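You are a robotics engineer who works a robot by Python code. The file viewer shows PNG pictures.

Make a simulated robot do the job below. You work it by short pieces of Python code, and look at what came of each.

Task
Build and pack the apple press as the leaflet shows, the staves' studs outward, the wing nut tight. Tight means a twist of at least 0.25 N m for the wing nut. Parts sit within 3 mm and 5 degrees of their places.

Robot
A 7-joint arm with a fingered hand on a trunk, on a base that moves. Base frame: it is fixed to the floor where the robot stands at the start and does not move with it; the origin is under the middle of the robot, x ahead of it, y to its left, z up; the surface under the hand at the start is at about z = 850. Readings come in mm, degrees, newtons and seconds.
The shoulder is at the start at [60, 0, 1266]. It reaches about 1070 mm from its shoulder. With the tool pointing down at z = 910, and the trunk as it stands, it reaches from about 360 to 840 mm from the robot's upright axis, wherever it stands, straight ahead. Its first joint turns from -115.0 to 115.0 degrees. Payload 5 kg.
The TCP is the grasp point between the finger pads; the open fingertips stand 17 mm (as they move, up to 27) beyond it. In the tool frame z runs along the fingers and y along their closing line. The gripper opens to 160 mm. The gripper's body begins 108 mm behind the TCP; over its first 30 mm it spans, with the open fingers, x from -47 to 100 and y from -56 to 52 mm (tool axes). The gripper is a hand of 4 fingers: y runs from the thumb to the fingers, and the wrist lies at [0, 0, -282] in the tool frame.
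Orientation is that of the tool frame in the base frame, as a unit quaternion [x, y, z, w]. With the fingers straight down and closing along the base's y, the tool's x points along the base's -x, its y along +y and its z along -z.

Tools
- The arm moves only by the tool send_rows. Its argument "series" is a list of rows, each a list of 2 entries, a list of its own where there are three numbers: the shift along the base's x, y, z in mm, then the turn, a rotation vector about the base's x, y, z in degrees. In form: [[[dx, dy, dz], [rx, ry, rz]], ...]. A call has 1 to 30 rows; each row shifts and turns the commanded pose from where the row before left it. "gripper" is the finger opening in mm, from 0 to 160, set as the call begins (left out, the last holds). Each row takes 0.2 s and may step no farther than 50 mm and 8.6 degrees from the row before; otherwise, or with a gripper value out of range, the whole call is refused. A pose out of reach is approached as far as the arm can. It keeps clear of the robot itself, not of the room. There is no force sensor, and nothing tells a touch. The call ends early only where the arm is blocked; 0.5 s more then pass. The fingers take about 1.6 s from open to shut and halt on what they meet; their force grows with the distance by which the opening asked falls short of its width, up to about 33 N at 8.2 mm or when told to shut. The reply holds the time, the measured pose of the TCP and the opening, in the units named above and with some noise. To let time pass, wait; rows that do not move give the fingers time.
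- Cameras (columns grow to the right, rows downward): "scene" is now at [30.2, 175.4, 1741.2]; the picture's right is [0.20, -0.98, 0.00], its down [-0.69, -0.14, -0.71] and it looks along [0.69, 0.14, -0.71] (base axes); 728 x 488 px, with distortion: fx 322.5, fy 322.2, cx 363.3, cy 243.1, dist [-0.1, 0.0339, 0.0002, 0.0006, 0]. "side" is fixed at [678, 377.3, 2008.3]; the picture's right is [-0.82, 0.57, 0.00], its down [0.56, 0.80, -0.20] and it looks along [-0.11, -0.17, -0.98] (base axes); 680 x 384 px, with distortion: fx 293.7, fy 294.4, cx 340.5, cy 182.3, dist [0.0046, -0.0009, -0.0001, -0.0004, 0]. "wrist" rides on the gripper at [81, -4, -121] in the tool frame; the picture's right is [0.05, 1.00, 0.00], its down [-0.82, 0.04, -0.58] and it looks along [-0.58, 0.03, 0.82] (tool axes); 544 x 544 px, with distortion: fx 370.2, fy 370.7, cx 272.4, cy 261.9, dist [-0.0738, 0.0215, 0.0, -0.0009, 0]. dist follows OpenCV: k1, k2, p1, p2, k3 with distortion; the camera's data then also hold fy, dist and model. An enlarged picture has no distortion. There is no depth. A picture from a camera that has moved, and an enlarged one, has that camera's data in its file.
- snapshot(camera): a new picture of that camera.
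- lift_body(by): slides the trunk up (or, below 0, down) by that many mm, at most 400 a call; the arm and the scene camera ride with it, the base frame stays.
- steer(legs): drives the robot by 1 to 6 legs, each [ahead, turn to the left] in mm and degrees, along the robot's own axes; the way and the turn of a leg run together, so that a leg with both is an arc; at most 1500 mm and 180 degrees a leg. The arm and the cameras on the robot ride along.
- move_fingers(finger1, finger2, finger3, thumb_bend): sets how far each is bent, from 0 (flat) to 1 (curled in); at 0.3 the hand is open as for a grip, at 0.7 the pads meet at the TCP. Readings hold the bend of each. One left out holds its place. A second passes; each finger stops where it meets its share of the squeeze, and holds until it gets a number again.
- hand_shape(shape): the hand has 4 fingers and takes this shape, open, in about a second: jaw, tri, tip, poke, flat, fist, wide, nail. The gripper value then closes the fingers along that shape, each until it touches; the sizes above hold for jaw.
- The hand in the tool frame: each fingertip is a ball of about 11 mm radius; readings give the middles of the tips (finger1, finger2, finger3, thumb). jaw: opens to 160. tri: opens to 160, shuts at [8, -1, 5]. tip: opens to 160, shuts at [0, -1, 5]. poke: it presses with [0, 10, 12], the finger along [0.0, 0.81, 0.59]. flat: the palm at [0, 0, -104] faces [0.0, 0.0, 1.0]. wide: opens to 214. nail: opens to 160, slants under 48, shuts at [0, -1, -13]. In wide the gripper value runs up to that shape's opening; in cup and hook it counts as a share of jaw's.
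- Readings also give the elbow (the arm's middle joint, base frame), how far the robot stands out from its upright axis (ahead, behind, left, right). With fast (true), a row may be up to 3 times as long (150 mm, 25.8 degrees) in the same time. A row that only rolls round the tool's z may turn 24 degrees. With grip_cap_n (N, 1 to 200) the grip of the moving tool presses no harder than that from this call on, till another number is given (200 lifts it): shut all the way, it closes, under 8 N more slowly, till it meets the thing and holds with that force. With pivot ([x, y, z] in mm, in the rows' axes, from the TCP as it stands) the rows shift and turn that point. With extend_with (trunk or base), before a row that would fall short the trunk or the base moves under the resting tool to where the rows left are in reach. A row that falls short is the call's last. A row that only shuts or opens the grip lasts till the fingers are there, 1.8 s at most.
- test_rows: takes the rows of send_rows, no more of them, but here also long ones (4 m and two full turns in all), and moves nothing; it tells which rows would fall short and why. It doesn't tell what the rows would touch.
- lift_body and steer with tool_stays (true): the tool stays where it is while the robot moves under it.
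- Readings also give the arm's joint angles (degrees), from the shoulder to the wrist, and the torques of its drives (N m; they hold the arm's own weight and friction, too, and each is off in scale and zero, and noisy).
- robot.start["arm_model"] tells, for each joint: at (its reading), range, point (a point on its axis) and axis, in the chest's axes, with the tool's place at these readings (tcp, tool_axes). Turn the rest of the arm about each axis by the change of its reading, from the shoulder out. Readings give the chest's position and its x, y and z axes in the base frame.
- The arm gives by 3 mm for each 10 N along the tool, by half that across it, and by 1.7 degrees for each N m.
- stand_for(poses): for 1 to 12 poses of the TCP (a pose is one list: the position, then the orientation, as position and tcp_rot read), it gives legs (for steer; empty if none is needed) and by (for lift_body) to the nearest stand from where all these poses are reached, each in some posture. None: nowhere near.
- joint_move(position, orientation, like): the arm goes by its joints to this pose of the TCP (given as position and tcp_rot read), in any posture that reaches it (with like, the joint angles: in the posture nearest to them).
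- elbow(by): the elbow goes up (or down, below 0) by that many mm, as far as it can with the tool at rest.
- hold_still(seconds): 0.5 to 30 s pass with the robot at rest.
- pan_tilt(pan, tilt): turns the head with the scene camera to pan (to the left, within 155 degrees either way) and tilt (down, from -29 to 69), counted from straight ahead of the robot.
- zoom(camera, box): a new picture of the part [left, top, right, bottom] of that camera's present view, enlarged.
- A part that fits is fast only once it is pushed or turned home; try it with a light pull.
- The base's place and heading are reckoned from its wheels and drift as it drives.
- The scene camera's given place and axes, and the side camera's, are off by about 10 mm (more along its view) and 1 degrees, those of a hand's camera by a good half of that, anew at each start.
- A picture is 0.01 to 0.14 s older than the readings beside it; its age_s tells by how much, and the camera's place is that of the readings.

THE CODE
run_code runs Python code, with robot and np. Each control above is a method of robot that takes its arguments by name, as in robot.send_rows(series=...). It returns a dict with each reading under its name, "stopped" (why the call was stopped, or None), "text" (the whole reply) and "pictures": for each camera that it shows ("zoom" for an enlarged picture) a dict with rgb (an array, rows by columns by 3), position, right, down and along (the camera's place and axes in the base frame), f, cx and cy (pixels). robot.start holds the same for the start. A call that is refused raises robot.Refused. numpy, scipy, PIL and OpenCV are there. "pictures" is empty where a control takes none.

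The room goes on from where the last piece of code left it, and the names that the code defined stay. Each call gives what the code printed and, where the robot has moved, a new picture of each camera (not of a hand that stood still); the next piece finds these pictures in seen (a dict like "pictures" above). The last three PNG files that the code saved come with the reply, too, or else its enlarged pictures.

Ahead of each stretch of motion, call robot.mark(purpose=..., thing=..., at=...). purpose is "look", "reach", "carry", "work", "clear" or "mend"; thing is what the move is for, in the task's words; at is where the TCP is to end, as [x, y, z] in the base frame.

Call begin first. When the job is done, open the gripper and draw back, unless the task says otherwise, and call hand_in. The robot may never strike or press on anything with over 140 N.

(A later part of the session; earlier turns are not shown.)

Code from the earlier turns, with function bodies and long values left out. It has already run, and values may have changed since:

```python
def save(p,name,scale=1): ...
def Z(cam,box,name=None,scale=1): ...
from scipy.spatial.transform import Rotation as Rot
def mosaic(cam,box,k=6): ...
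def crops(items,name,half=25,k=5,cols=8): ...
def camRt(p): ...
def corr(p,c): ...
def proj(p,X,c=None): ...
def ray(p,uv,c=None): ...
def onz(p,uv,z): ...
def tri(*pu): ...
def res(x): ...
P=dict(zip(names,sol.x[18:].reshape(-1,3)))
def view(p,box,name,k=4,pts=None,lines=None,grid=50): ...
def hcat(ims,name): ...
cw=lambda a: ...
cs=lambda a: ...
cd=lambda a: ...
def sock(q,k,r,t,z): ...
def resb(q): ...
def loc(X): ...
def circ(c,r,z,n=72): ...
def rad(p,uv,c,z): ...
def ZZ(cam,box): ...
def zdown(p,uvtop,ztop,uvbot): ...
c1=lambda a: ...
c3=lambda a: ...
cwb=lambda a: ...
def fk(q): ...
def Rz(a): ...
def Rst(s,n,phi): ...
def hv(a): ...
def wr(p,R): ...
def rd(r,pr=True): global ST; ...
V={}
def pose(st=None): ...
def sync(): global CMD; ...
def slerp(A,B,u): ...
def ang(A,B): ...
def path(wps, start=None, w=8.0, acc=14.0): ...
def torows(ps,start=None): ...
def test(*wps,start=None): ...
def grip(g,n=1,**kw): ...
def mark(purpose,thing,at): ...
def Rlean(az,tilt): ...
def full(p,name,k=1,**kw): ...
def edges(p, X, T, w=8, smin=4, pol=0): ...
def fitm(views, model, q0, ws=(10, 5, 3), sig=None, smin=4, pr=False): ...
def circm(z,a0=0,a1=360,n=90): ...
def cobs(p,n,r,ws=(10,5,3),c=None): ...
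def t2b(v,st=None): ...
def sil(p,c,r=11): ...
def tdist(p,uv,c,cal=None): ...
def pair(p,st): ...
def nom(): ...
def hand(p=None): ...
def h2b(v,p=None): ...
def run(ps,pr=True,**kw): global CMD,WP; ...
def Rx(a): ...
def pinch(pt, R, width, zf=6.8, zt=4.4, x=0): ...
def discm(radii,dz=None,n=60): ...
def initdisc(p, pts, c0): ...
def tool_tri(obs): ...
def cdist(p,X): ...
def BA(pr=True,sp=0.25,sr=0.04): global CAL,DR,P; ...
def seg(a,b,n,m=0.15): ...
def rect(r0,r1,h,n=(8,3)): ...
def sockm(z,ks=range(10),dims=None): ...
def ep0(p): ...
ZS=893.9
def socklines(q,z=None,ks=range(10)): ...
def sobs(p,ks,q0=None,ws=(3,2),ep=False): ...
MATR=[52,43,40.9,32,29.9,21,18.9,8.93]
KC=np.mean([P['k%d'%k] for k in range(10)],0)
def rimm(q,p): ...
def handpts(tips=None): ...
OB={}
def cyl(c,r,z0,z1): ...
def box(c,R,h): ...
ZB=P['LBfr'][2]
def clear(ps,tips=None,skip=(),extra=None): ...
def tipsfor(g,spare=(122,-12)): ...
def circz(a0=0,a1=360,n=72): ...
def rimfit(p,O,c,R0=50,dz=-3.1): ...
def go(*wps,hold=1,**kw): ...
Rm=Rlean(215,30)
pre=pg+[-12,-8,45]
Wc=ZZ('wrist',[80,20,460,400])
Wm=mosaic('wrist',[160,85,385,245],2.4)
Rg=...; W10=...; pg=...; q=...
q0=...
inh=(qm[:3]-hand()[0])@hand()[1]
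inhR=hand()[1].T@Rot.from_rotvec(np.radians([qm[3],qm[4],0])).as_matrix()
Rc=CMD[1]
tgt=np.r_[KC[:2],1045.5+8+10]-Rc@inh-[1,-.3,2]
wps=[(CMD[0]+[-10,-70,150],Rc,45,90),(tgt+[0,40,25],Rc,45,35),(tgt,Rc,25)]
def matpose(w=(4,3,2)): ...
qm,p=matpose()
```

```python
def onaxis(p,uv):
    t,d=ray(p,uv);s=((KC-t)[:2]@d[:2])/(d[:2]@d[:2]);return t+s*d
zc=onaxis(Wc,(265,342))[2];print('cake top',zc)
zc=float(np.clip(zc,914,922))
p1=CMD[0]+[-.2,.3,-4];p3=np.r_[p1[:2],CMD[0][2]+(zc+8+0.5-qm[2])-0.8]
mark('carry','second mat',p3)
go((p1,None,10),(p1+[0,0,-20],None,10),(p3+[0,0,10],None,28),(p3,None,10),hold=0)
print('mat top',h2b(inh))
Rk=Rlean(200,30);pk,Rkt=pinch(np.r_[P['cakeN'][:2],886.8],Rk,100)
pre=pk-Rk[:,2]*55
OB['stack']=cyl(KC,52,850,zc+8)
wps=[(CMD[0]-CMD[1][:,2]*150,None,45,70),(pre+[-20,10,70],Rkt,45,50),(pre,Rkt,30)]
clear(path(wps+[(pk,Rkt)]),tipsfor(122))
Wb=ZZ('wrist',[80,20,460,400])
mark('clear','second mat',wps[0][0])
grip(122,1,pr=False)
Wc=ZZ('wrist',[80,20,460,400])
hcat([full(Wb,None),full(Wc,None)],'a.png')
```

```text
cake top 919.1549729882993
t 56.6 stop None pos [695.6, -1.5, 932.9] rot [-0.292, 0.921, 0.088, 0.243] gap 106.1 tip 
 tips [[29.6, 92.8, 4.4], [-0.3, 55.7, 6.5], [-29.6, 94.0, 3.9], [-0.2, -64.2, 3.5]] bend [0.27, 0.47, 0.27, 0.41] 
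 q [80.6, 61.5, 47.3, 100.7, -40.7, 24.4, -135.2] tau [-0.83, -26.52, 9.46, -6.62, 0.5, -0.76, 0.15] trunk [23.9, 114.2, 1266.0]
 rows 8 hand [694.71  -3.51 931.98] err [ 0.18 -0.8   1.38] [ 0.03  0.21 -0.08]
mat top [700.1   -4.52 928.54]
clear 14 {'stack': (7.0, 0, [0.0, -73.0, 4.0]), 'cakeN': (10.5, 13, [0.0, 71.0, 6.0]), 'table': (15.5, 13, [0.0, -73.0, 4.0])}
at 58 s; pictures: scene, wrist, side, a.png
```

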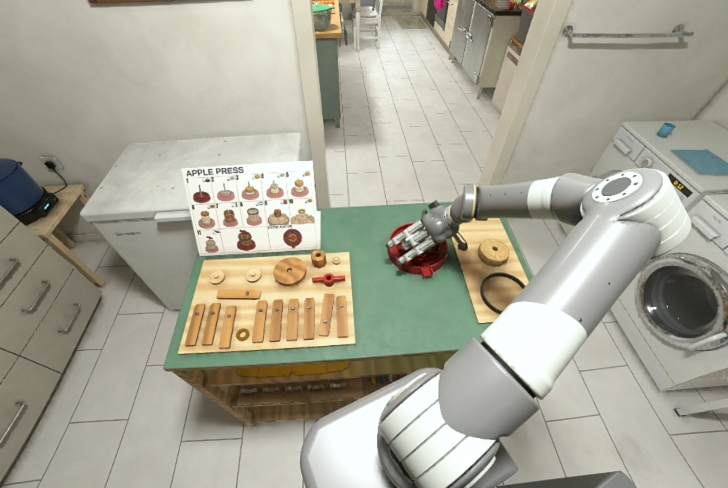

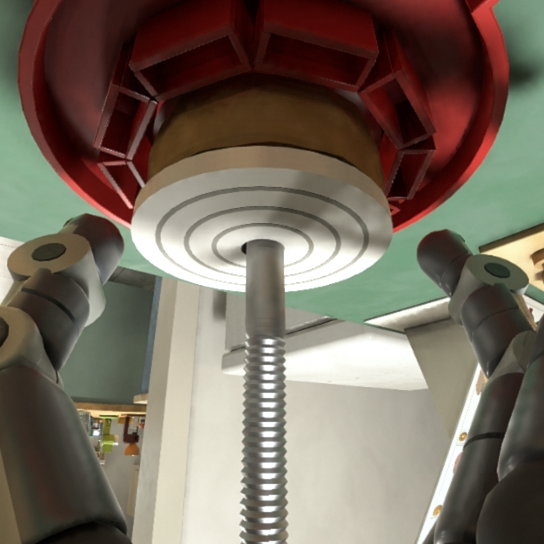

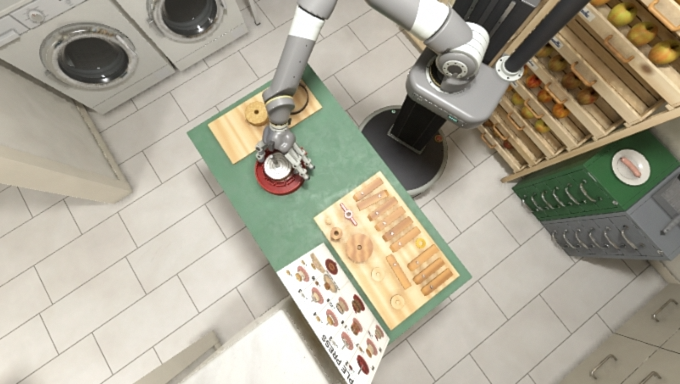

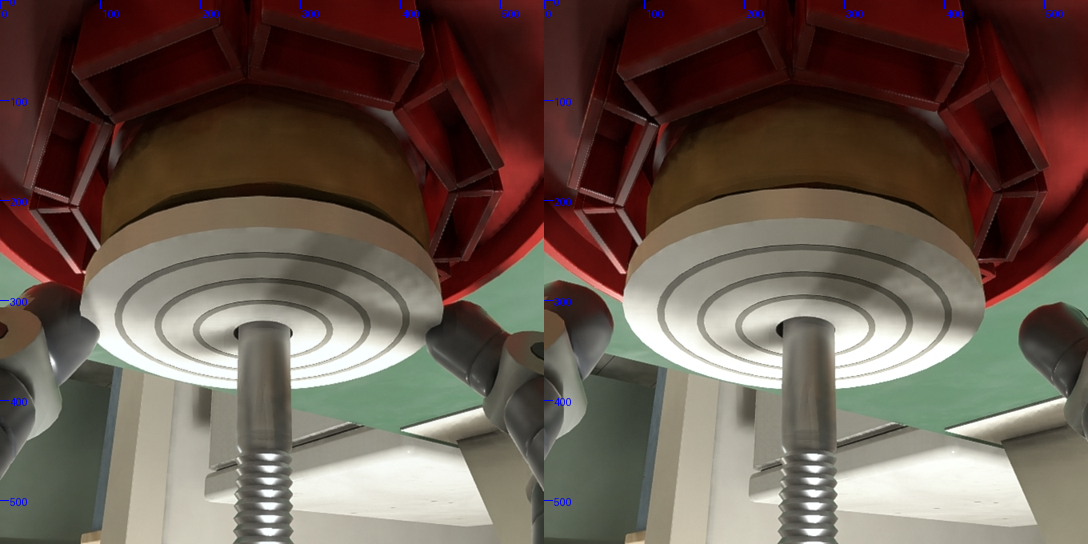

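```python
qm,p=matpose((6,3,2));ZM2=qm[2]
pk,Rkt=pinch(np.r_[P['cakeN'][:2]+[-.3,.4],886.8],Rk,100)
mark('reach','second pomace cake',pk)
go(wps[0],wps[1],(pre,Rkt,35,20),(pk-[1,0,0],Rkt,22));print('want',pk)
W11=ZZ('wrist',[80,60,460,400]);full(W11,'a.png',pts=[P['cakeN']+[0,0,.9]],lines=[circ(P['cakeN'],50,895.3)])
```

```text
fit [701.54  -4.2  926.62  -1.     0.59] n 253 med 0.67 inl 0.71
t 62.0 stop None pos [651.6, -258.7, 891.8] rot [-0.171, 0.951, 0.055, 0.251] gap 121.7 tip 
 tips [[30.3, 124.9, -14.9], [0.1, 70.7, 6.2], [-30.0, 123.4, -15.9], [-0.2, -74.1, 4.7]] bend [0.01, 0.4, 0.02, 0.39] 
 q [96.8, 73.1, 48.1, 81.8, -41.1, 36.6, -152.3] tau [-0.8, -30.29, 10.64, -6.4, 0.7, -0.41, 0.09] trunk [24.1, 114.1, 1266.0]
 rows 15 hand [ 650.18 -257.73  892.53] err [ 1.71 -0.38  0.88] [-0.02  0.27  0.25]
want [ 649.48 -257.34  891.65]
at 62 s; pictures: scene, wrist, side, a.png
```

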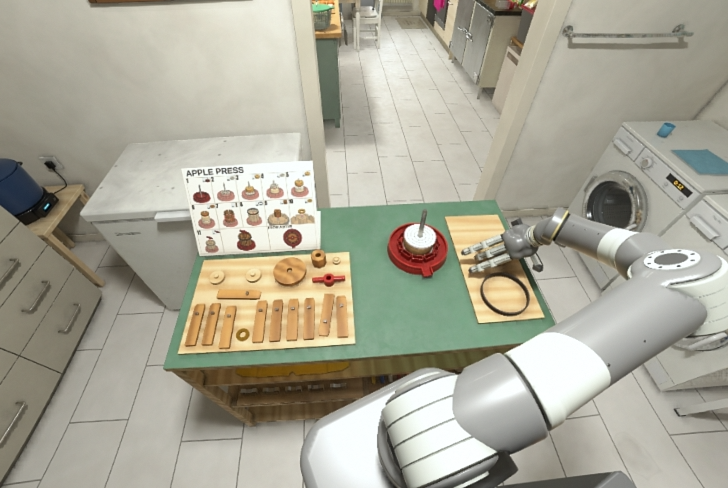

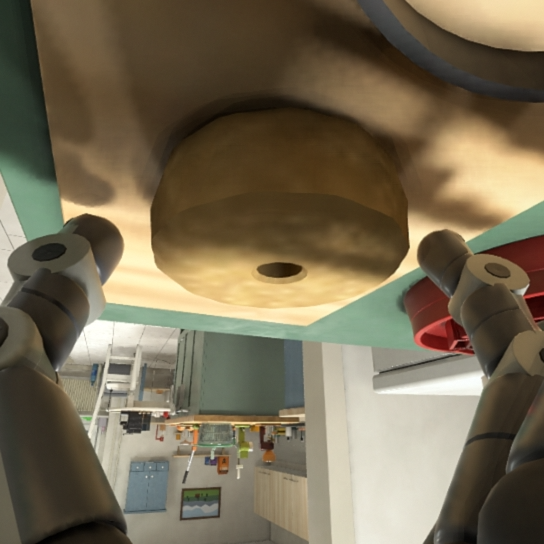

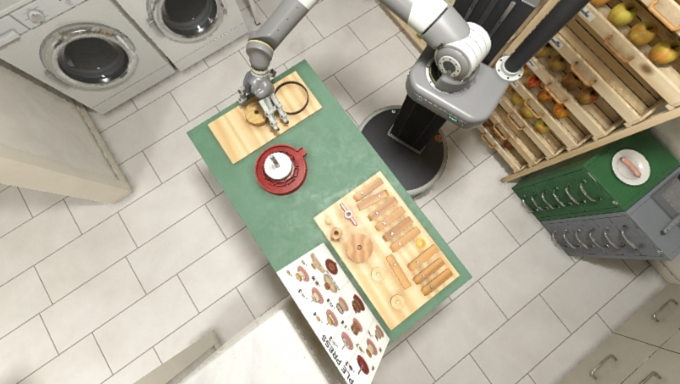

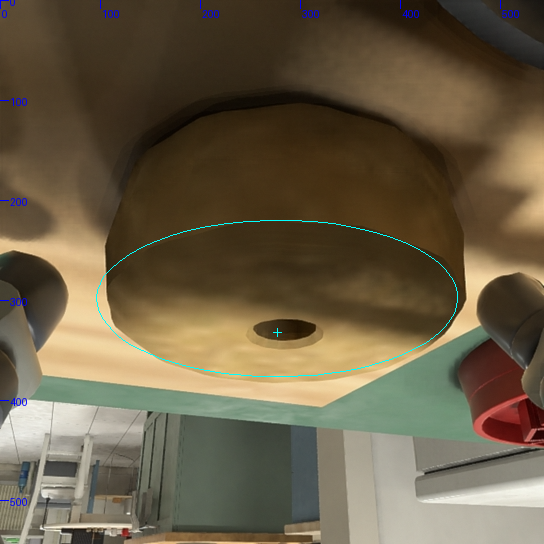

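```python
grip(85,grip_cap_n=20)
del OB['cakeN']
inh=np.array([-5.3,-3.5,-6.5]);Rc=Rz(12)@CMD[1]
tgt=np.r_[KC[:2],1045.5+40+10]-Rc@inh-[0,.7,1.5]
mark('carry','second pomace cake',tgt)
go((CMD[0]+[0,0,12],None,12),(CMD[0]+[5,15,185],slerp(CMD[1],Rc,.4),45,80),(tgt+[-3,-30,18],Rc,45,25),(tgt,Rc,20),hold=2)
W9=mosaic('wrist',[120,90,410,330],2.2)
D9=ZZ('side',[225,120,340,185])
pr=h2b(inh);print('pred',pr,proj(W9,pr),proj(D9,pr))
hcat([view(W9,[0,0,W9['rgb'].shape[1],W9['rgb'].shape[0]],None,1.3,pts=[pr]),view(D9,[180,110,340,260],None,4,pts=[pr],grid=20)],'a.png')
```

```text
t 63.7 stop None pos [649.9, -258.6, 891.7] rot [-0.171, 0.951, 0.055, 0.251] gap 90.1 tip 
 tips [[29.8, 108.0, -1.5], [-0.6, 53.6, 6.1], [-29.8, 107.7, -1.7], [-0.5, -61.8, 4.1]] bend [0.16, 0.49, 0.17, 0.46] 
 q [97.0, 73.1, 48.1, 81.9, -41.1, 36.5, -152.3] tau [-0.62, -30.35, 10.95, -7.15, 0.64, -0.59, 0.03] trunk [24.1, 114.1, 1266.0]
 rows 1 hand [ 649.4  -257.81  891.53] err [ 0.93 -0.47 -0.12] [-0.07  0.2   0.11]
t 66.9 stop None pos [696.4, -3.5, 1086.3] rot [-0.268, 0.928, 0.08, 0.245] gap 102.4 tip 
 tips [[29.3, 97.8, 3.9], [-1.2, 53.0, 5.5], [-30.3, 95.3, 4.7], [-0.5, -62.1, 4.7]] bend [0.24, 0.49, 0.27, 0.42] 
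 q [87.4, 47.3, 58.4, 102.6, -35.5, 37.4, -136.0] tau [-0.47, -23.65, 10.6, -10.07, 0.72, -0.79, 0.06] trunk [24.1, 114.1, 1266.0]
 rows 15 hand [ 696.92   -3.93 1086.99] err [-1.12 -1.26  1.21] [ 0.02  0.13 -0.02]
pred [ 700.03   -6.28 1095.2 ] [326.27 427.94] [251.52 185.08]
at 67 s; pictures: scene, wrist, side, a.png
```

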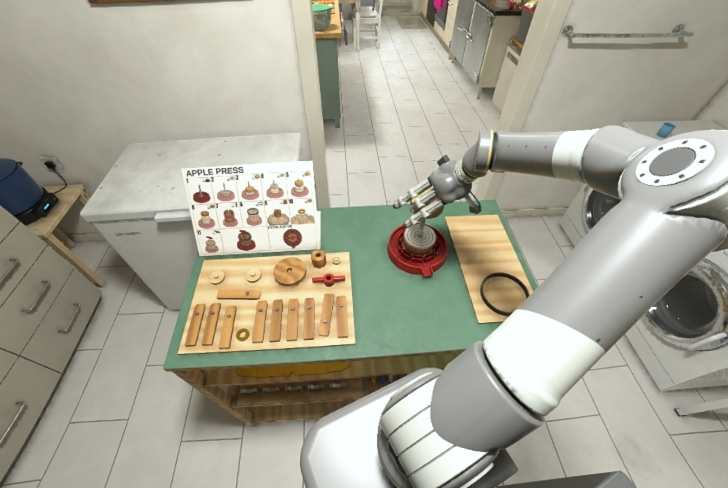

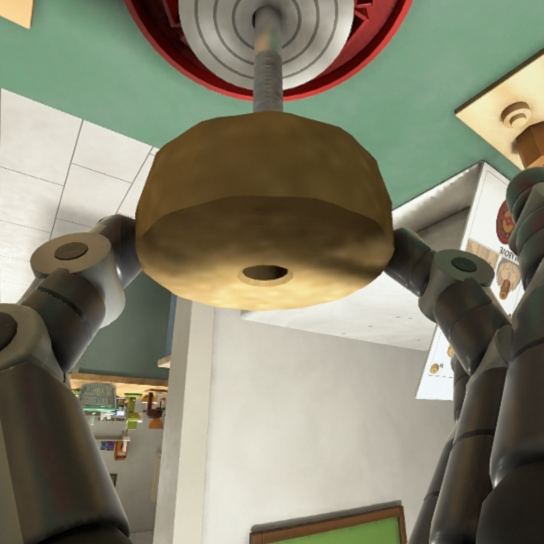

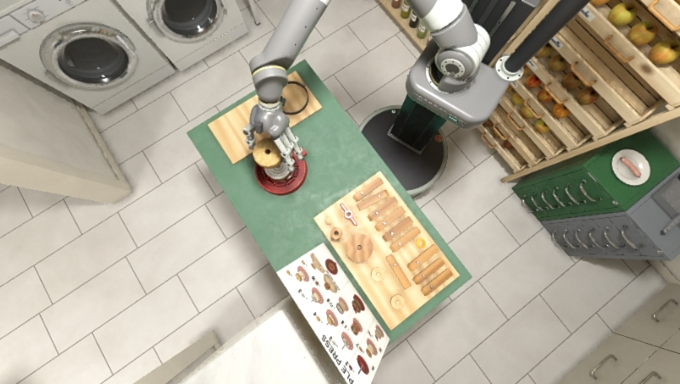

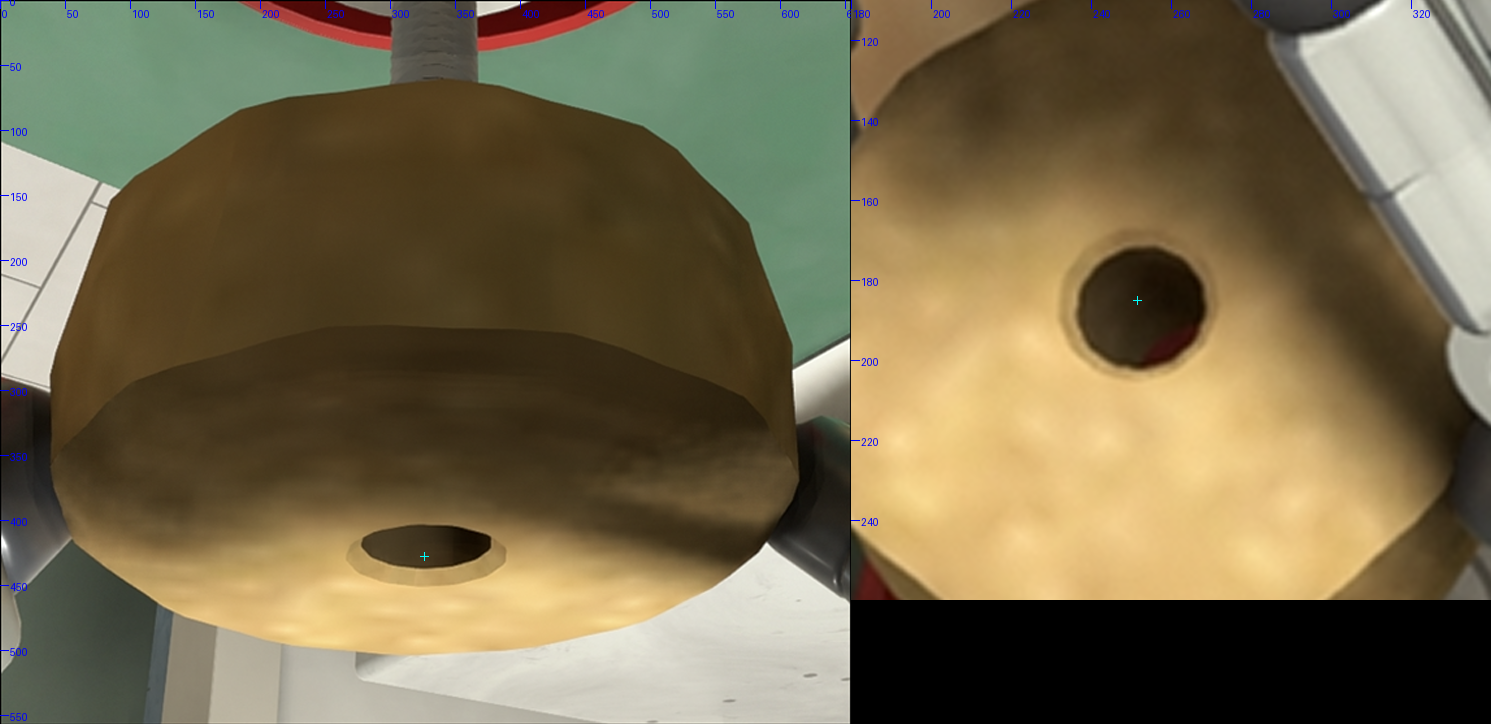

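```python
p1=CMD[0]+[0,.7,-8];p3=np.r_[p1[:2],CMD[0][2]+(966.3-pr[2])-.3]
mark('carry','second pomace cake',p3)
go((p1,None,10),(p1+[0,0,-25],None,10),(p3+[0,0,10],None,28),(p3,None,10),hold=0)
print('cake top',h2b(inh))
Wb=ZZ('wrist',[80,20,460,400])
OB['stack']=cyl(KC,52,850,966)
Rp=Rlean(268,0);pg,Rg=pinch(P['plate']-[0,0,6.3],Rp,104)
pre=pg+[0,0,50]
wps=[(CMD[0]-CMD[1][:,2]*130,None,45,60),(pre+[0,-110,120],slerp(CMD[1],Rg,.85),45,80),(pre,Rg,35)]
clear(path(wps+[(pg,Rg)]),tipsfor(124));clear([(pg,Rg)],tipsfor(104,(95,4)));test(*wps,(pg,Rg))
mark('clear','second pomace cake',wps[0][0])
grip(124,1,pr=False)
Wc=ZZ('wrist',[80,20,460,400])
hcat([full(Wb,None),full(Wc,None)],'a.png')
```

```text
t 69.0 stop None pos [697.7, -2.7, 958.1] rot [-0.269, 0.928, 0.083, 0.246] gap 102.6 tip 
 tips [[29.3, 97.8, 3.9], [0.0, 54.3, 5.8], [-30.3, 95.3, 4.7], [-0.1, -61.2, 5.4]] bend [0.24, 0.48, 0.27, 0.42] 
 q [80.7, 58.1, 48.0, 102.0, -39.4, 24.4, -131.8] tau [-0.75, -24.59, 8.77, -7.29, 0.18, -0.76, -0.09] trunk [23.4, 114.4, 1266.2]
 rows 9 hand [699.35  -3.63 958.43] err [ 1.32 -1.66  1.85] [0.22 0.07 0.11]
cake top [702.46  -6.   966.64]
clear 19 {'stack': (6.2, 0, [0.0, -74.0, 4.0]), 'table': (6.3, 18, [0.0, -74.0, 4.0]), 'plate': (9.5, 18, [0.0, 72.0, 6.0]), 'spindle': (10.6, 5, [0.0, -74.0, 4.0]), 'sd3': (12.7, 18, [30.0, 122.0, -12.0]), 'sd4': (13.4, 18, [-30.0, 122.0, -12.0]), 'st3': (15.0, 18, [0.0, 75.0, 2.0]), 'leaflet': (16.1, 18, [0.0, -85.0, -16.0]), 'st4': (17.8, 18, [0.0, 75.0, 2.0])}
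clear 1 {'plate': (-0.5, 0, [0.0, 62.0, 6.0]), 'st3': (2.8, 0, [30.0, 95.0, 4.0]), 'st4': (2.9, 0, [-30.0, 95.0, 4.0]), 'table': (6.5, 0, [0.0, -64.0, 4.0]), 'st2': (16.4, 0, [30.0, 95.0, 4.0]), 'st5': (22.9, 0, [-30.0, 95.0, 4.0]), 'leaflet': (23.0, 0, [0.0, -77.0, -16.0]), 'sd3': (23.4, 0, [30.0, 96.0, -1.0])}
every row is in reach
fingertips at the last pose, as now bent (base frame): [[525.0, 399.0, 882.0], [570.0, 427.0, 879.0], [530.0, 459.0, 882.0], [685.0, 423.0, 878.0]]
at 71 s; pictures: scene, wrist, side, a.png
```

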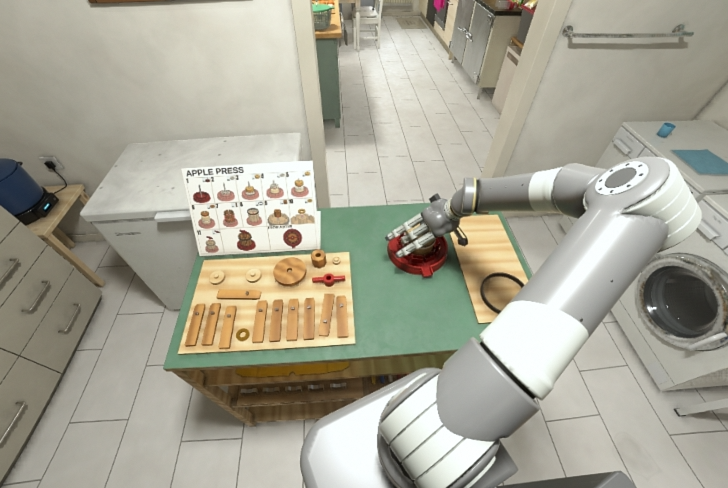

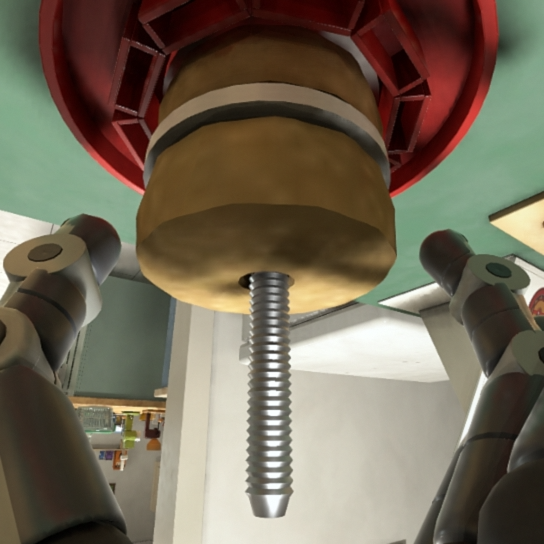

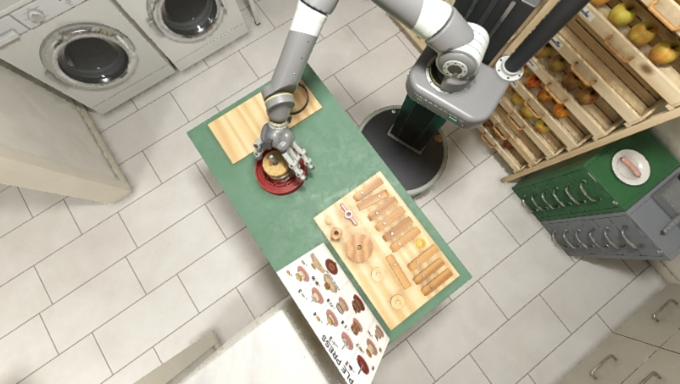

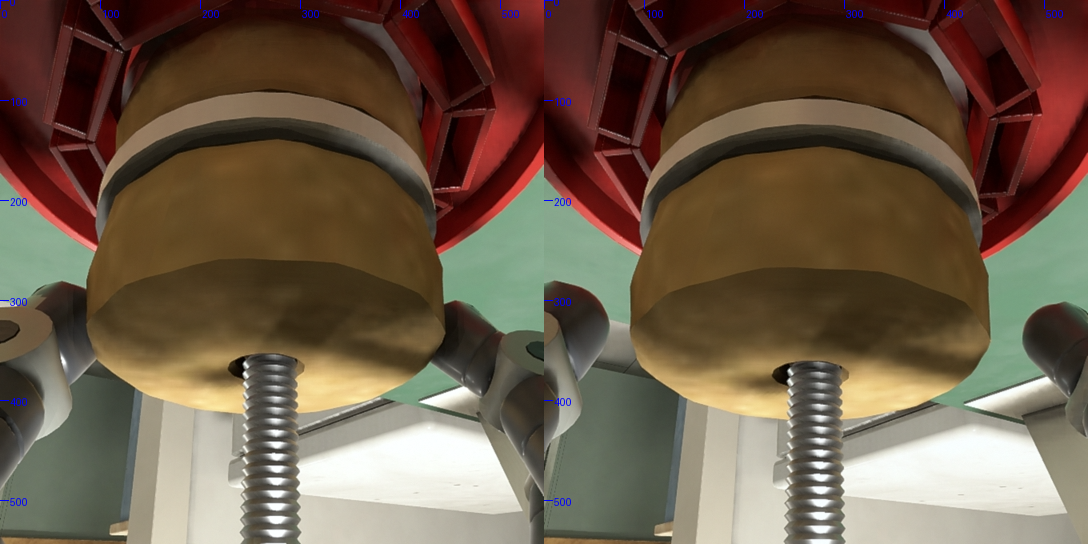

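```python
ZC2=onaxis(Wc,(267.5,374))[2];print('cake2 top',ZC2)
wps=[(CMD[0]-CMD[1][:,2]*160,None,45,60),(pre+[0,-110,130],slerp(CMD[1],Rg,.85),45,80),(pre,Rg,35)]
clear(path(wps),tipsfor(124))
mark('reach','pressing plate',pg)
go(*wps)
W12=mosaic('wrist',[130,60,410,290],2.2)
o=cobs(W12,'plate',8.9,(10,5,3));q=fitm([W12],circm(P['plate'][2]),[*P['plate'][:2],52],(8,4,2),pr=True);print(P['plate'])
V['W12']=dict(p=W12,ep=1,s=.8,obs=dict(plate=o))
```

```text
cake2 top 967.1340989555966
clear 18 {'stack': (6.2, 0, [0.0, -74.0, 4.0])}
t 75.2 stop None pos [622.0, 425.8, 935.4] rot [-0.694, 0.72, 0.006, -0.008] gap 124.5 tip 
 tips [[29.2, 124.4, -15.1], [-0.1, 73.6, 6.6], [-29.5, 125.6, -14.7], [0.4, -75.9, 3.9]] bend [0.02, 0.39, 0.02, 0.39] 
 q [22.4, 60.7, 44.1, 86.8, -65.2, 63.1, -136.5] tau [-0.34, -28.57, 9.0, -7.76, 0.31, -0.08, 0.11] trunk [23.9, 114.6, 1265.7]
 rows 19 hand [621.74 425.38 935.74] err [-1.66  0.22  2.61] [-0.09  0.02 -0.12]
  fit [624.53 426.5    9.02] n 81 med 0.1 inl 0.85
  fit [624.54 426.52  52.43] n 78 med 0.19 inl 0.97
[623.3  425.17 883.83]
at 75 s; pictures: scene, wrist, side, 247_zoom.png, 248_zoom.png
```

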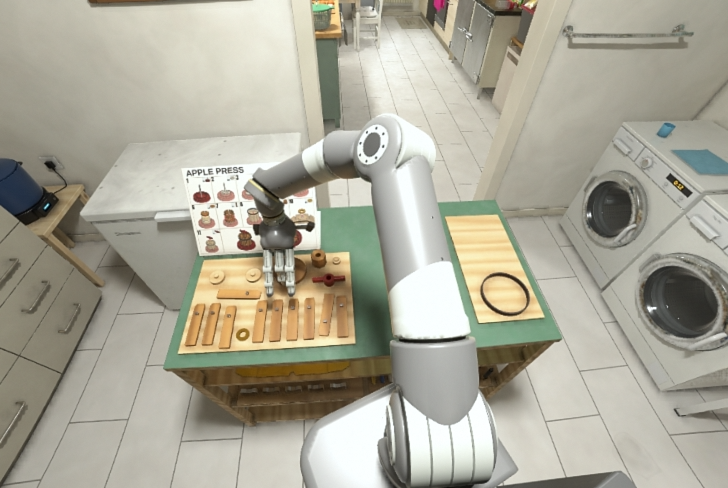

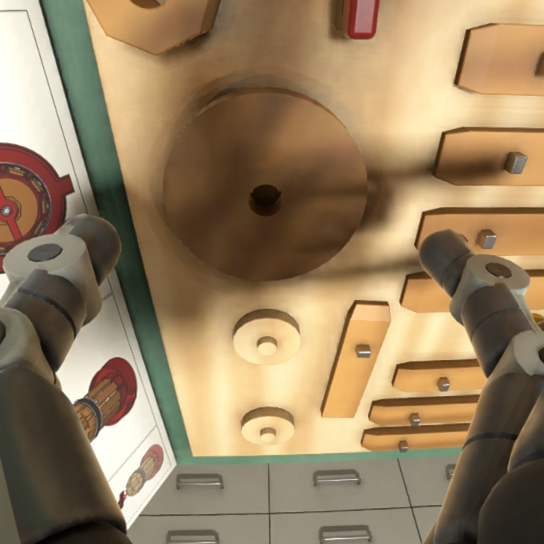

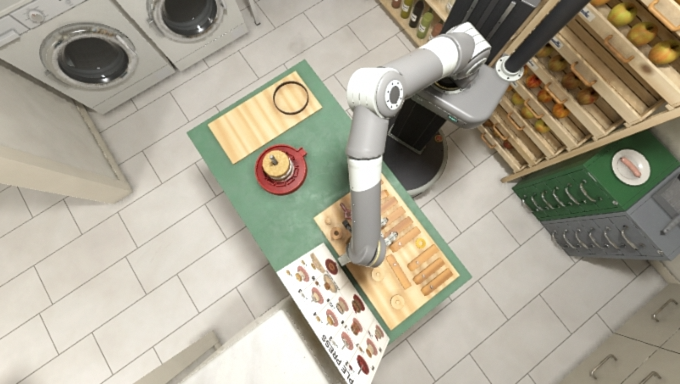

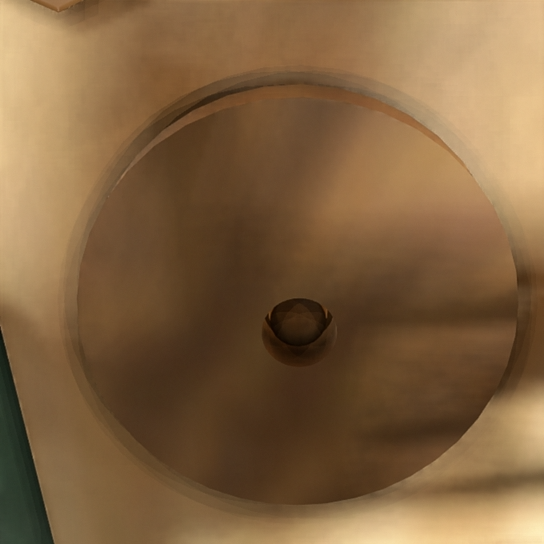

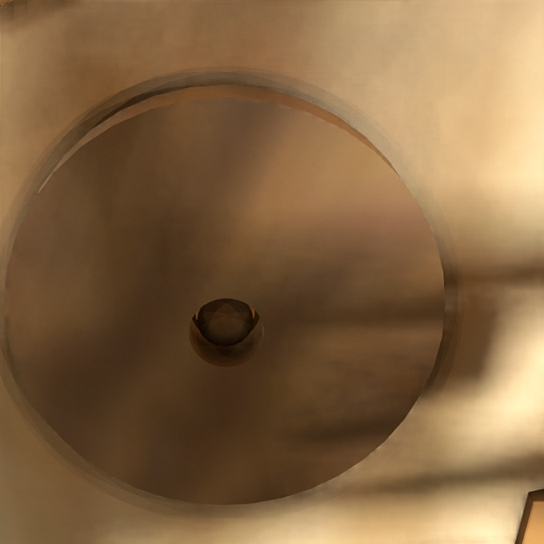

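```python
W13=mosaic('wrist',[170,130,544,475],3)
ns=['s3','s4','s9','s6','s7','s8','LBfl']
crops([(n,W13,proj(W13,P[n])) for n in ns],'a.png',half=45,k=2.5 if 0 else 3,cols=7);print({n:proj(W13,P[n]).round(1) for n in ns})
```

```text
{'s3': array([1084.3,  108.9]), 's4': array([986.2, 348.8]), 's9': array([613.4, 692.9]), 's6': array([849. , 795.5]), 's7': array([759.7, 902.8]), 's8': array([725.4, 987.8]), 'LBfl': array([  78.8, 1005.3])}
at 75 s; pictures: a.png
```

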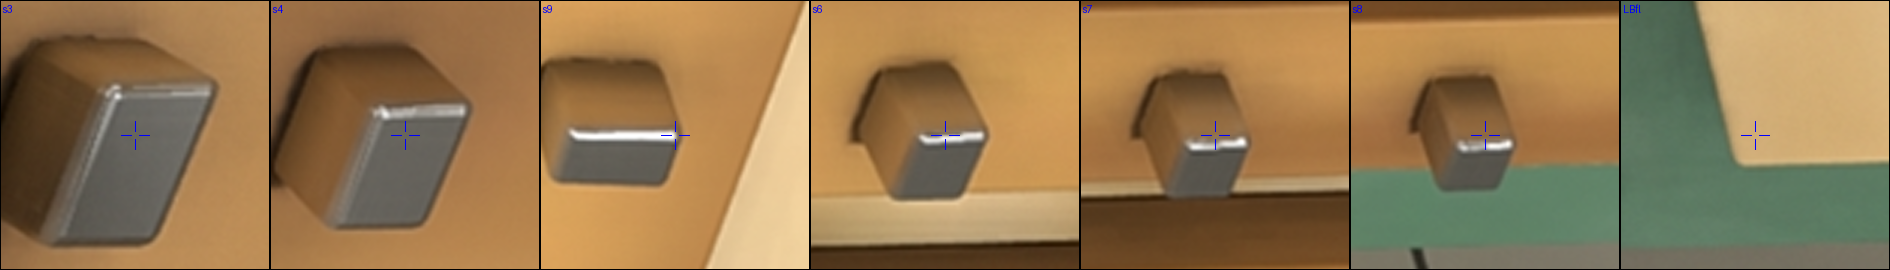

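```python
off=dict(s3=(127,163),s4=(398-270,166),s6=(940-810,165),s7=(1208-1080,168),s8=(1478-1350,166),LBfl=(1737-1620,165))
ob={n:tuple(proj(W13,P[n])+(np.array(v)-135)/3) for n,v in off.items()}
V['W13']=dict(p=W13,ep=1,s=.9,obs=ob)
V['W12']['obs']['plate']=tuple(proj(W12,np.r_[q[:2],P['plate'][2]]));V['W12']['dist']={'plate':cdist(W12,np.r_[q[:2],P['plate'][2]])*52/q[2]}
BA()
Dn=ZZ('side',[355,235,470,300]);full(Dn,'a.png',1.5,pts=[P['s%d'%i] for i in range(10)])
```

```text
CAL {'scene': array([-6.27, -5.88, 19.97,  0.14, -0.19, -0.45]), 'side': array([-3.9 ,  0.45, -8.38,  0.52,  0.35,  0.25]), 'wrist': array([-0.29, -1.36, -0.17, -0.  ,  0.02,  0.58])} drift [-0.05 -0.83 -0.17] 
 sd wrist [0.35 0.59 0.5  0.06 0.05 0.04] tip [ 701.78   -3.03 1043.89] sd [0.46 0.39 0.68] board 858.1762080641241 ds [ 0.7 -1.3 -1.   0.4  0.7]
  D rms 0.37 worst s4 [ 0.58 -0.83] e [-0. -0.  0.  0. -0. -0.]
  S rms 0.36 worst cakeN [0.35 1.24] e [-0.02 -0.02  0.08  0.01 -0.01  0.01]
  W rms 0.41 worst tip [-0.02 -1.27] e [-0.03  0.13 -0.37 -0.07 -0.01 -0.01]
  W1 rms 0.36 worst s2 [-0.73  0.75] e [ 0.14  0.28 -0.05 -0.05  0.01  0.04]
  S1 rms 0.43 worst RBnl [1.36 0.58] e [ 0.01 -0.   -0.08 -0.01  0.01  0.  ]
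  W2 rms 0.60 worst plate [0.03 1.18] e [ 0.1   0.04  0.35  0.01  0.02 -0.03]
  S2 rms 0.20 worst tip [-0.54  0.24] e [-0.    0.01  0.    0.    0.   -0.01]
  W3 rms 0.27 worst matR [-0.14  0.35] e [-0.08  0.2  -0.25 -0.01 -0.01 -0.  ]
  W4 rms 0.15 worst m4 [-0.11 -0.18] e [-0.06 -0.11 -0.19  0.01 -0.    0.  ]
  D4 rms 0.37 worst plate [0.38 0.45] e [ 0. -0. -0.  0.  0. -0.]
  W5 rms 0.49 worst LBfr [-0.78  1.28] e [ 0.13  0.09  0.21 -0.03 -0.02  0.02]
  D5 rms 0.30 worst m5 [-0.32 -0.27] e [ 0. -0. -0.  0. -0.  0.]
  W6 rms 1.26 worst k9 [ 1.66 -1.45] e [-0.24 -0.22 -0.33  0.08 -0.01  0.01]
  W7 rms 0.46 worst RBfr [0.69 0.06] e [ 0.16  0.13  0.07 -0.02  0.02  0.01]
  W12 rms 0.31 worst plate [ 0.27 -0.35] e [ 0.12 -0.17  0.09  0.01  0.01  0.  ]
  W13 rms 0.41 worst LBfl [ 0.84 -0.54] e [-0.04 -0.48  0.56  0.13 -0.   -0.03]
at 75 s; pictures: a.png
```

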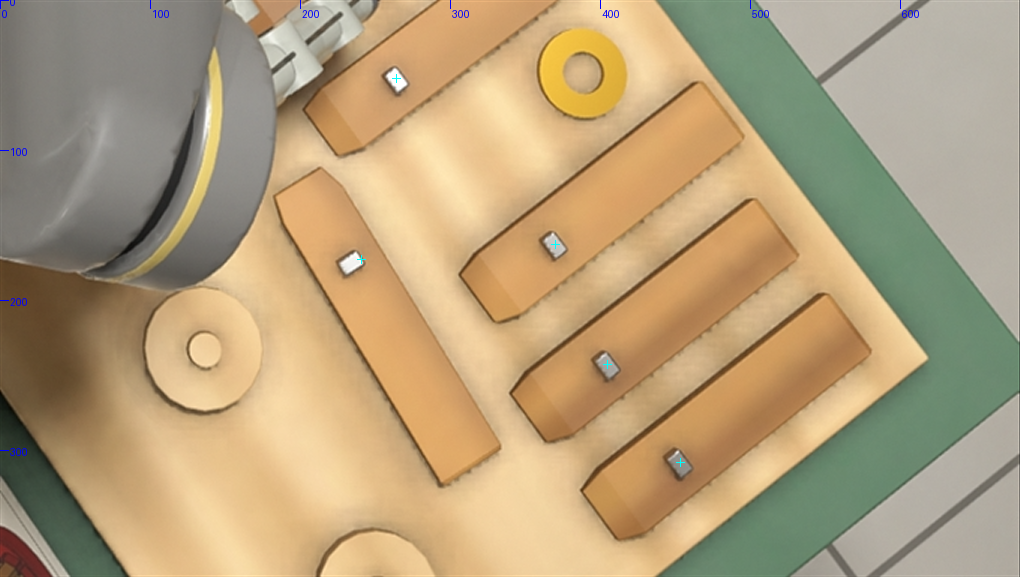

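```python
def upd():
    global KC,ZS,ZB,YAW
    K=np.array([P['k%d'%k] for k in range(10)]);KC=K.mean(0);ZS=KC[2];ZB=P['LBfr'][2]
    YAW=np.mean([(np.degrees(np.arctan2(*(K[k]-KC)[1::-1]))-36*k+180)%360-180 for k in range(10)]);print('KC',KC,'yaw',YAW,'board',ZB)
upd();ZC2=onaxis(Wc,(267.5,374))[2];print(ZC2,P['plate'])
pg,Rg=pinch(P['plate']-[0,0,6.3],Rp,104)
go((pg-[-1,0,1.2],Rg,20),hold=0);print('want',pg)
grip(92,grip_cap_n=18)
del OB['plate'];OB['stands3']=cyl(P['plate'],27,850,875)
inh=np.array([0,-3.5,-0.7]);Rc=Rz(-25)@CMD[1]
tgt=np.r_[KC[:2],P['tip'][2]+14+10]-Rc@inh-[.5,-.7,1]
mark('carry','pressing plate',tgt)
go((CMD[0]+[0,0,14],None,12),(CMD[0]+[0,-30,195],slerp(CMD[1],Rc,.2),45,90),(tgt+[-5,40,22],Rc,45,30),(tgt,Rc,20),hold=2)
W14=mosaic('wrist',[120,100,410,390],1.8)
pr=h2b(inh);full(W14,'a.png',1.5,pts=[pr,P['tip']],lines=[circ(pr,52,pr[2])])
```

```text
KC [701.37  -2.64 892.92] yaw 22.78263471548488 board 858.1762080641241
966.635127181185 [623.58 426.44 883.76]
t 76.3 stop None pos [623.2, 424.7, 883.7] rot [-0.694, 0.72, 0.007, -0.007] gap 124.5 tip 
 tips [[29.2, 124.4, -15.1], [-0.1, 73.6, 6.6], [-29.5, 125.6, -14.7], [0.4, -75.9, 3.9]] bend [0.02, 0.39, 0.02, 0.39] 
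 q [20.5, 65.7, 41.3, 84.7, -66.5, 59.2, -134.5] tau [-0.51, -30.16, 8.12, -7.28, 0.26, -0.07, 0.08] trunk [24.0, 114.4, 1265.7]
 rows 4 hand [624.35 426.54 882.33] err [-0.34  0.1   0.48] [-0.12  0.01 -0.08]
want [623.69 426.44 883.06]
t 77.8 stop None pos [621.9, 426.0, 882.6] rot [-0.694, 0.72, 0.007, -0.007] gap 91.3 tip 
 tips [[30.3, 112.6, -5.4], [0.2, 54.1, 5.7], [-29.7, 112.8, -5.1], [0.3, -63.3, 4.2]] bend [0.13, 0.48, 0.13, 0.46] 
 q [20.6, 65.6, 41.3, 85.0, -66.5, 59.0, -134.3] tau [0.56, -30.04, 6.82, -8.66, -0.15, -0.04, -0.01] trunk [23.8, 114.7, 1265.7]
 rows 1 hand [622.78 426.87 882.87] err [-1.9   0.43  1.01] [-0.09  0.05 -0.04]
t 81.9 stop None pos [700.2, 1.4, 1068.0] rot [-0.52, 0.854, 0.007, -0.005] gap 92.3 tip 
 tips [[30.1, 115.5, -6.7], [0.2, 54.1, 5.7], [-29.6, 116.8, -8.9], [0.4, -63.7, 3.9]] bend [0.08, 0.48, 0.09, 0.46] 
 q [60.2, 49.1, 42.5, 81.1, -55.4, 75.5, -164.6] tau [-1.04, -28.39, 6.61, -11.35, 0.17, 0.08, 0.11] trunk [24.2, 114.5, 1265.8]
 rows 19 hand [ 700.11    0.07 1066.98] err [2.37 0.41 0.73] [-0.05 -0.06 -0.33]
at 82 s; pictures: scene, wrist, side, a.png
```

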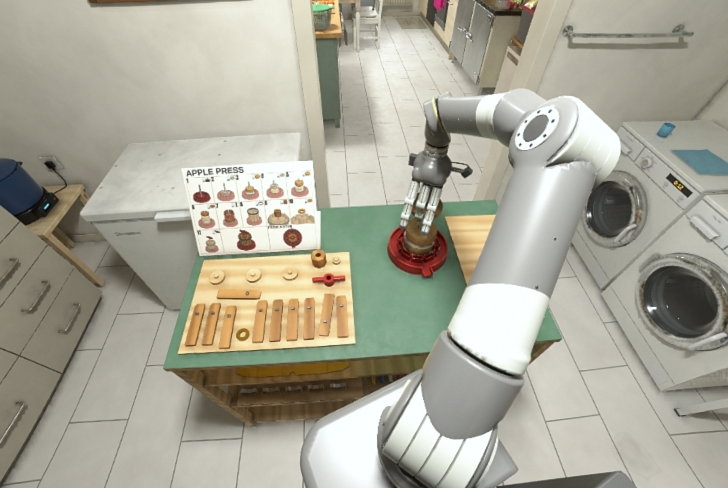

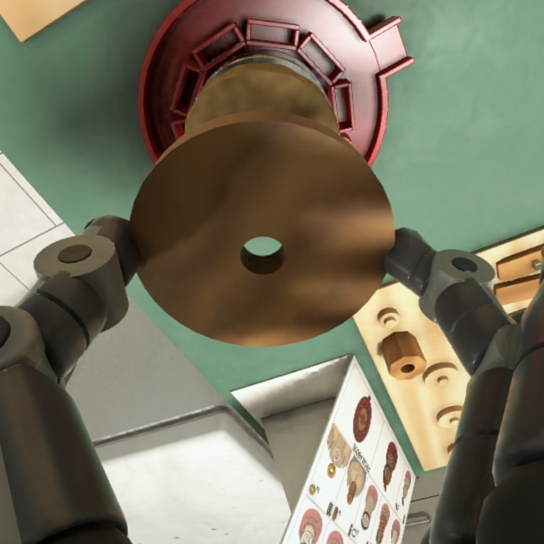

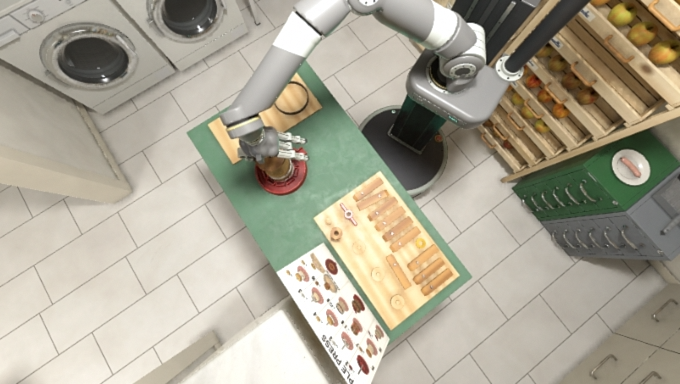

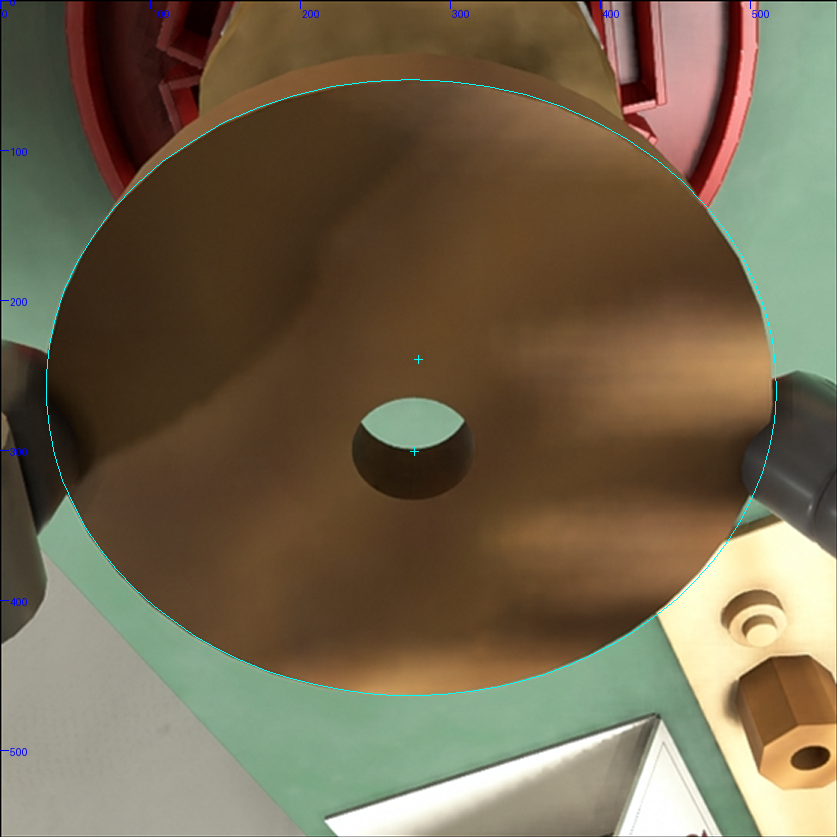

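```python
qm=fitm([W14],discm([52,8.9]),np.r_[pr,0,0],(4,2),pr=True)
Ws=ZZ('wrist',[130,0,420,190]);o,qq=sobs(Ws,[5,6,7,8],q0=np.r_[KC[:2],YAW],ws=(3,2))
d=np.r_[KC[:2]-qm[:2],0];print(d)
p1=CMD[0]+d+[1,0,-6];p3=np.r_[p1[:2],CMD[0][2]+(ZC2+14.3-qm[2])]
mark('carry','pressing plate',p3)
go((p1,None,8),(p1+[0,0,-20],None,9),(p3+[0,0,10],None,25),(p3,None,10),hold=0)
Wb=ZZ('wrist',[80,20,460,400])
mark('clear','pressing plate',p3+[0,0,100])
grip(120,1,pr=False)
Wc=ZZ('wrist',[80,20,460,400])
hcat([full(Wb,None),full(Wc,None)],'a.png')
```

```text
fit [ 703.69   -1.3  1066.79    0.25   -0.42] n 114 med 0.26 inl 0.96
  fit [700.35  -1.67  23.45   1.  ] n 103 med 0.37 inl 0.82
[-2.33 -1.35  0.  ]
t 83.8 stop None pos [697.5, -0.0, 981.4] rot [-0.52, 0.854, 0.008, -0.005] gap 92.4 tip 
 tips [[29.7, 118.9, -10.6], [0.2, 54.1, 5.7], [-29.8, 119.1, -9.8], [-0.4, -64.9, 4.2]] bend [0.06, 0.48, 0.07, 0.46] 
 q [58.9, 55.4, 39.3, 83.2, -56.5, 66.1, -159.0] tau [-0.67, -29.91, 7.15, -9.26, 0.28, 0.03, 0.04] trunk [24.0, 114.3, 1265.8]
 rows 7 hand [696.06   0.21 981.33] err [-0.35  1.91  0.93] [-0.09 -0.05 -0.27]
at 85 s; pictures: scene, wrist, side, a.png
```

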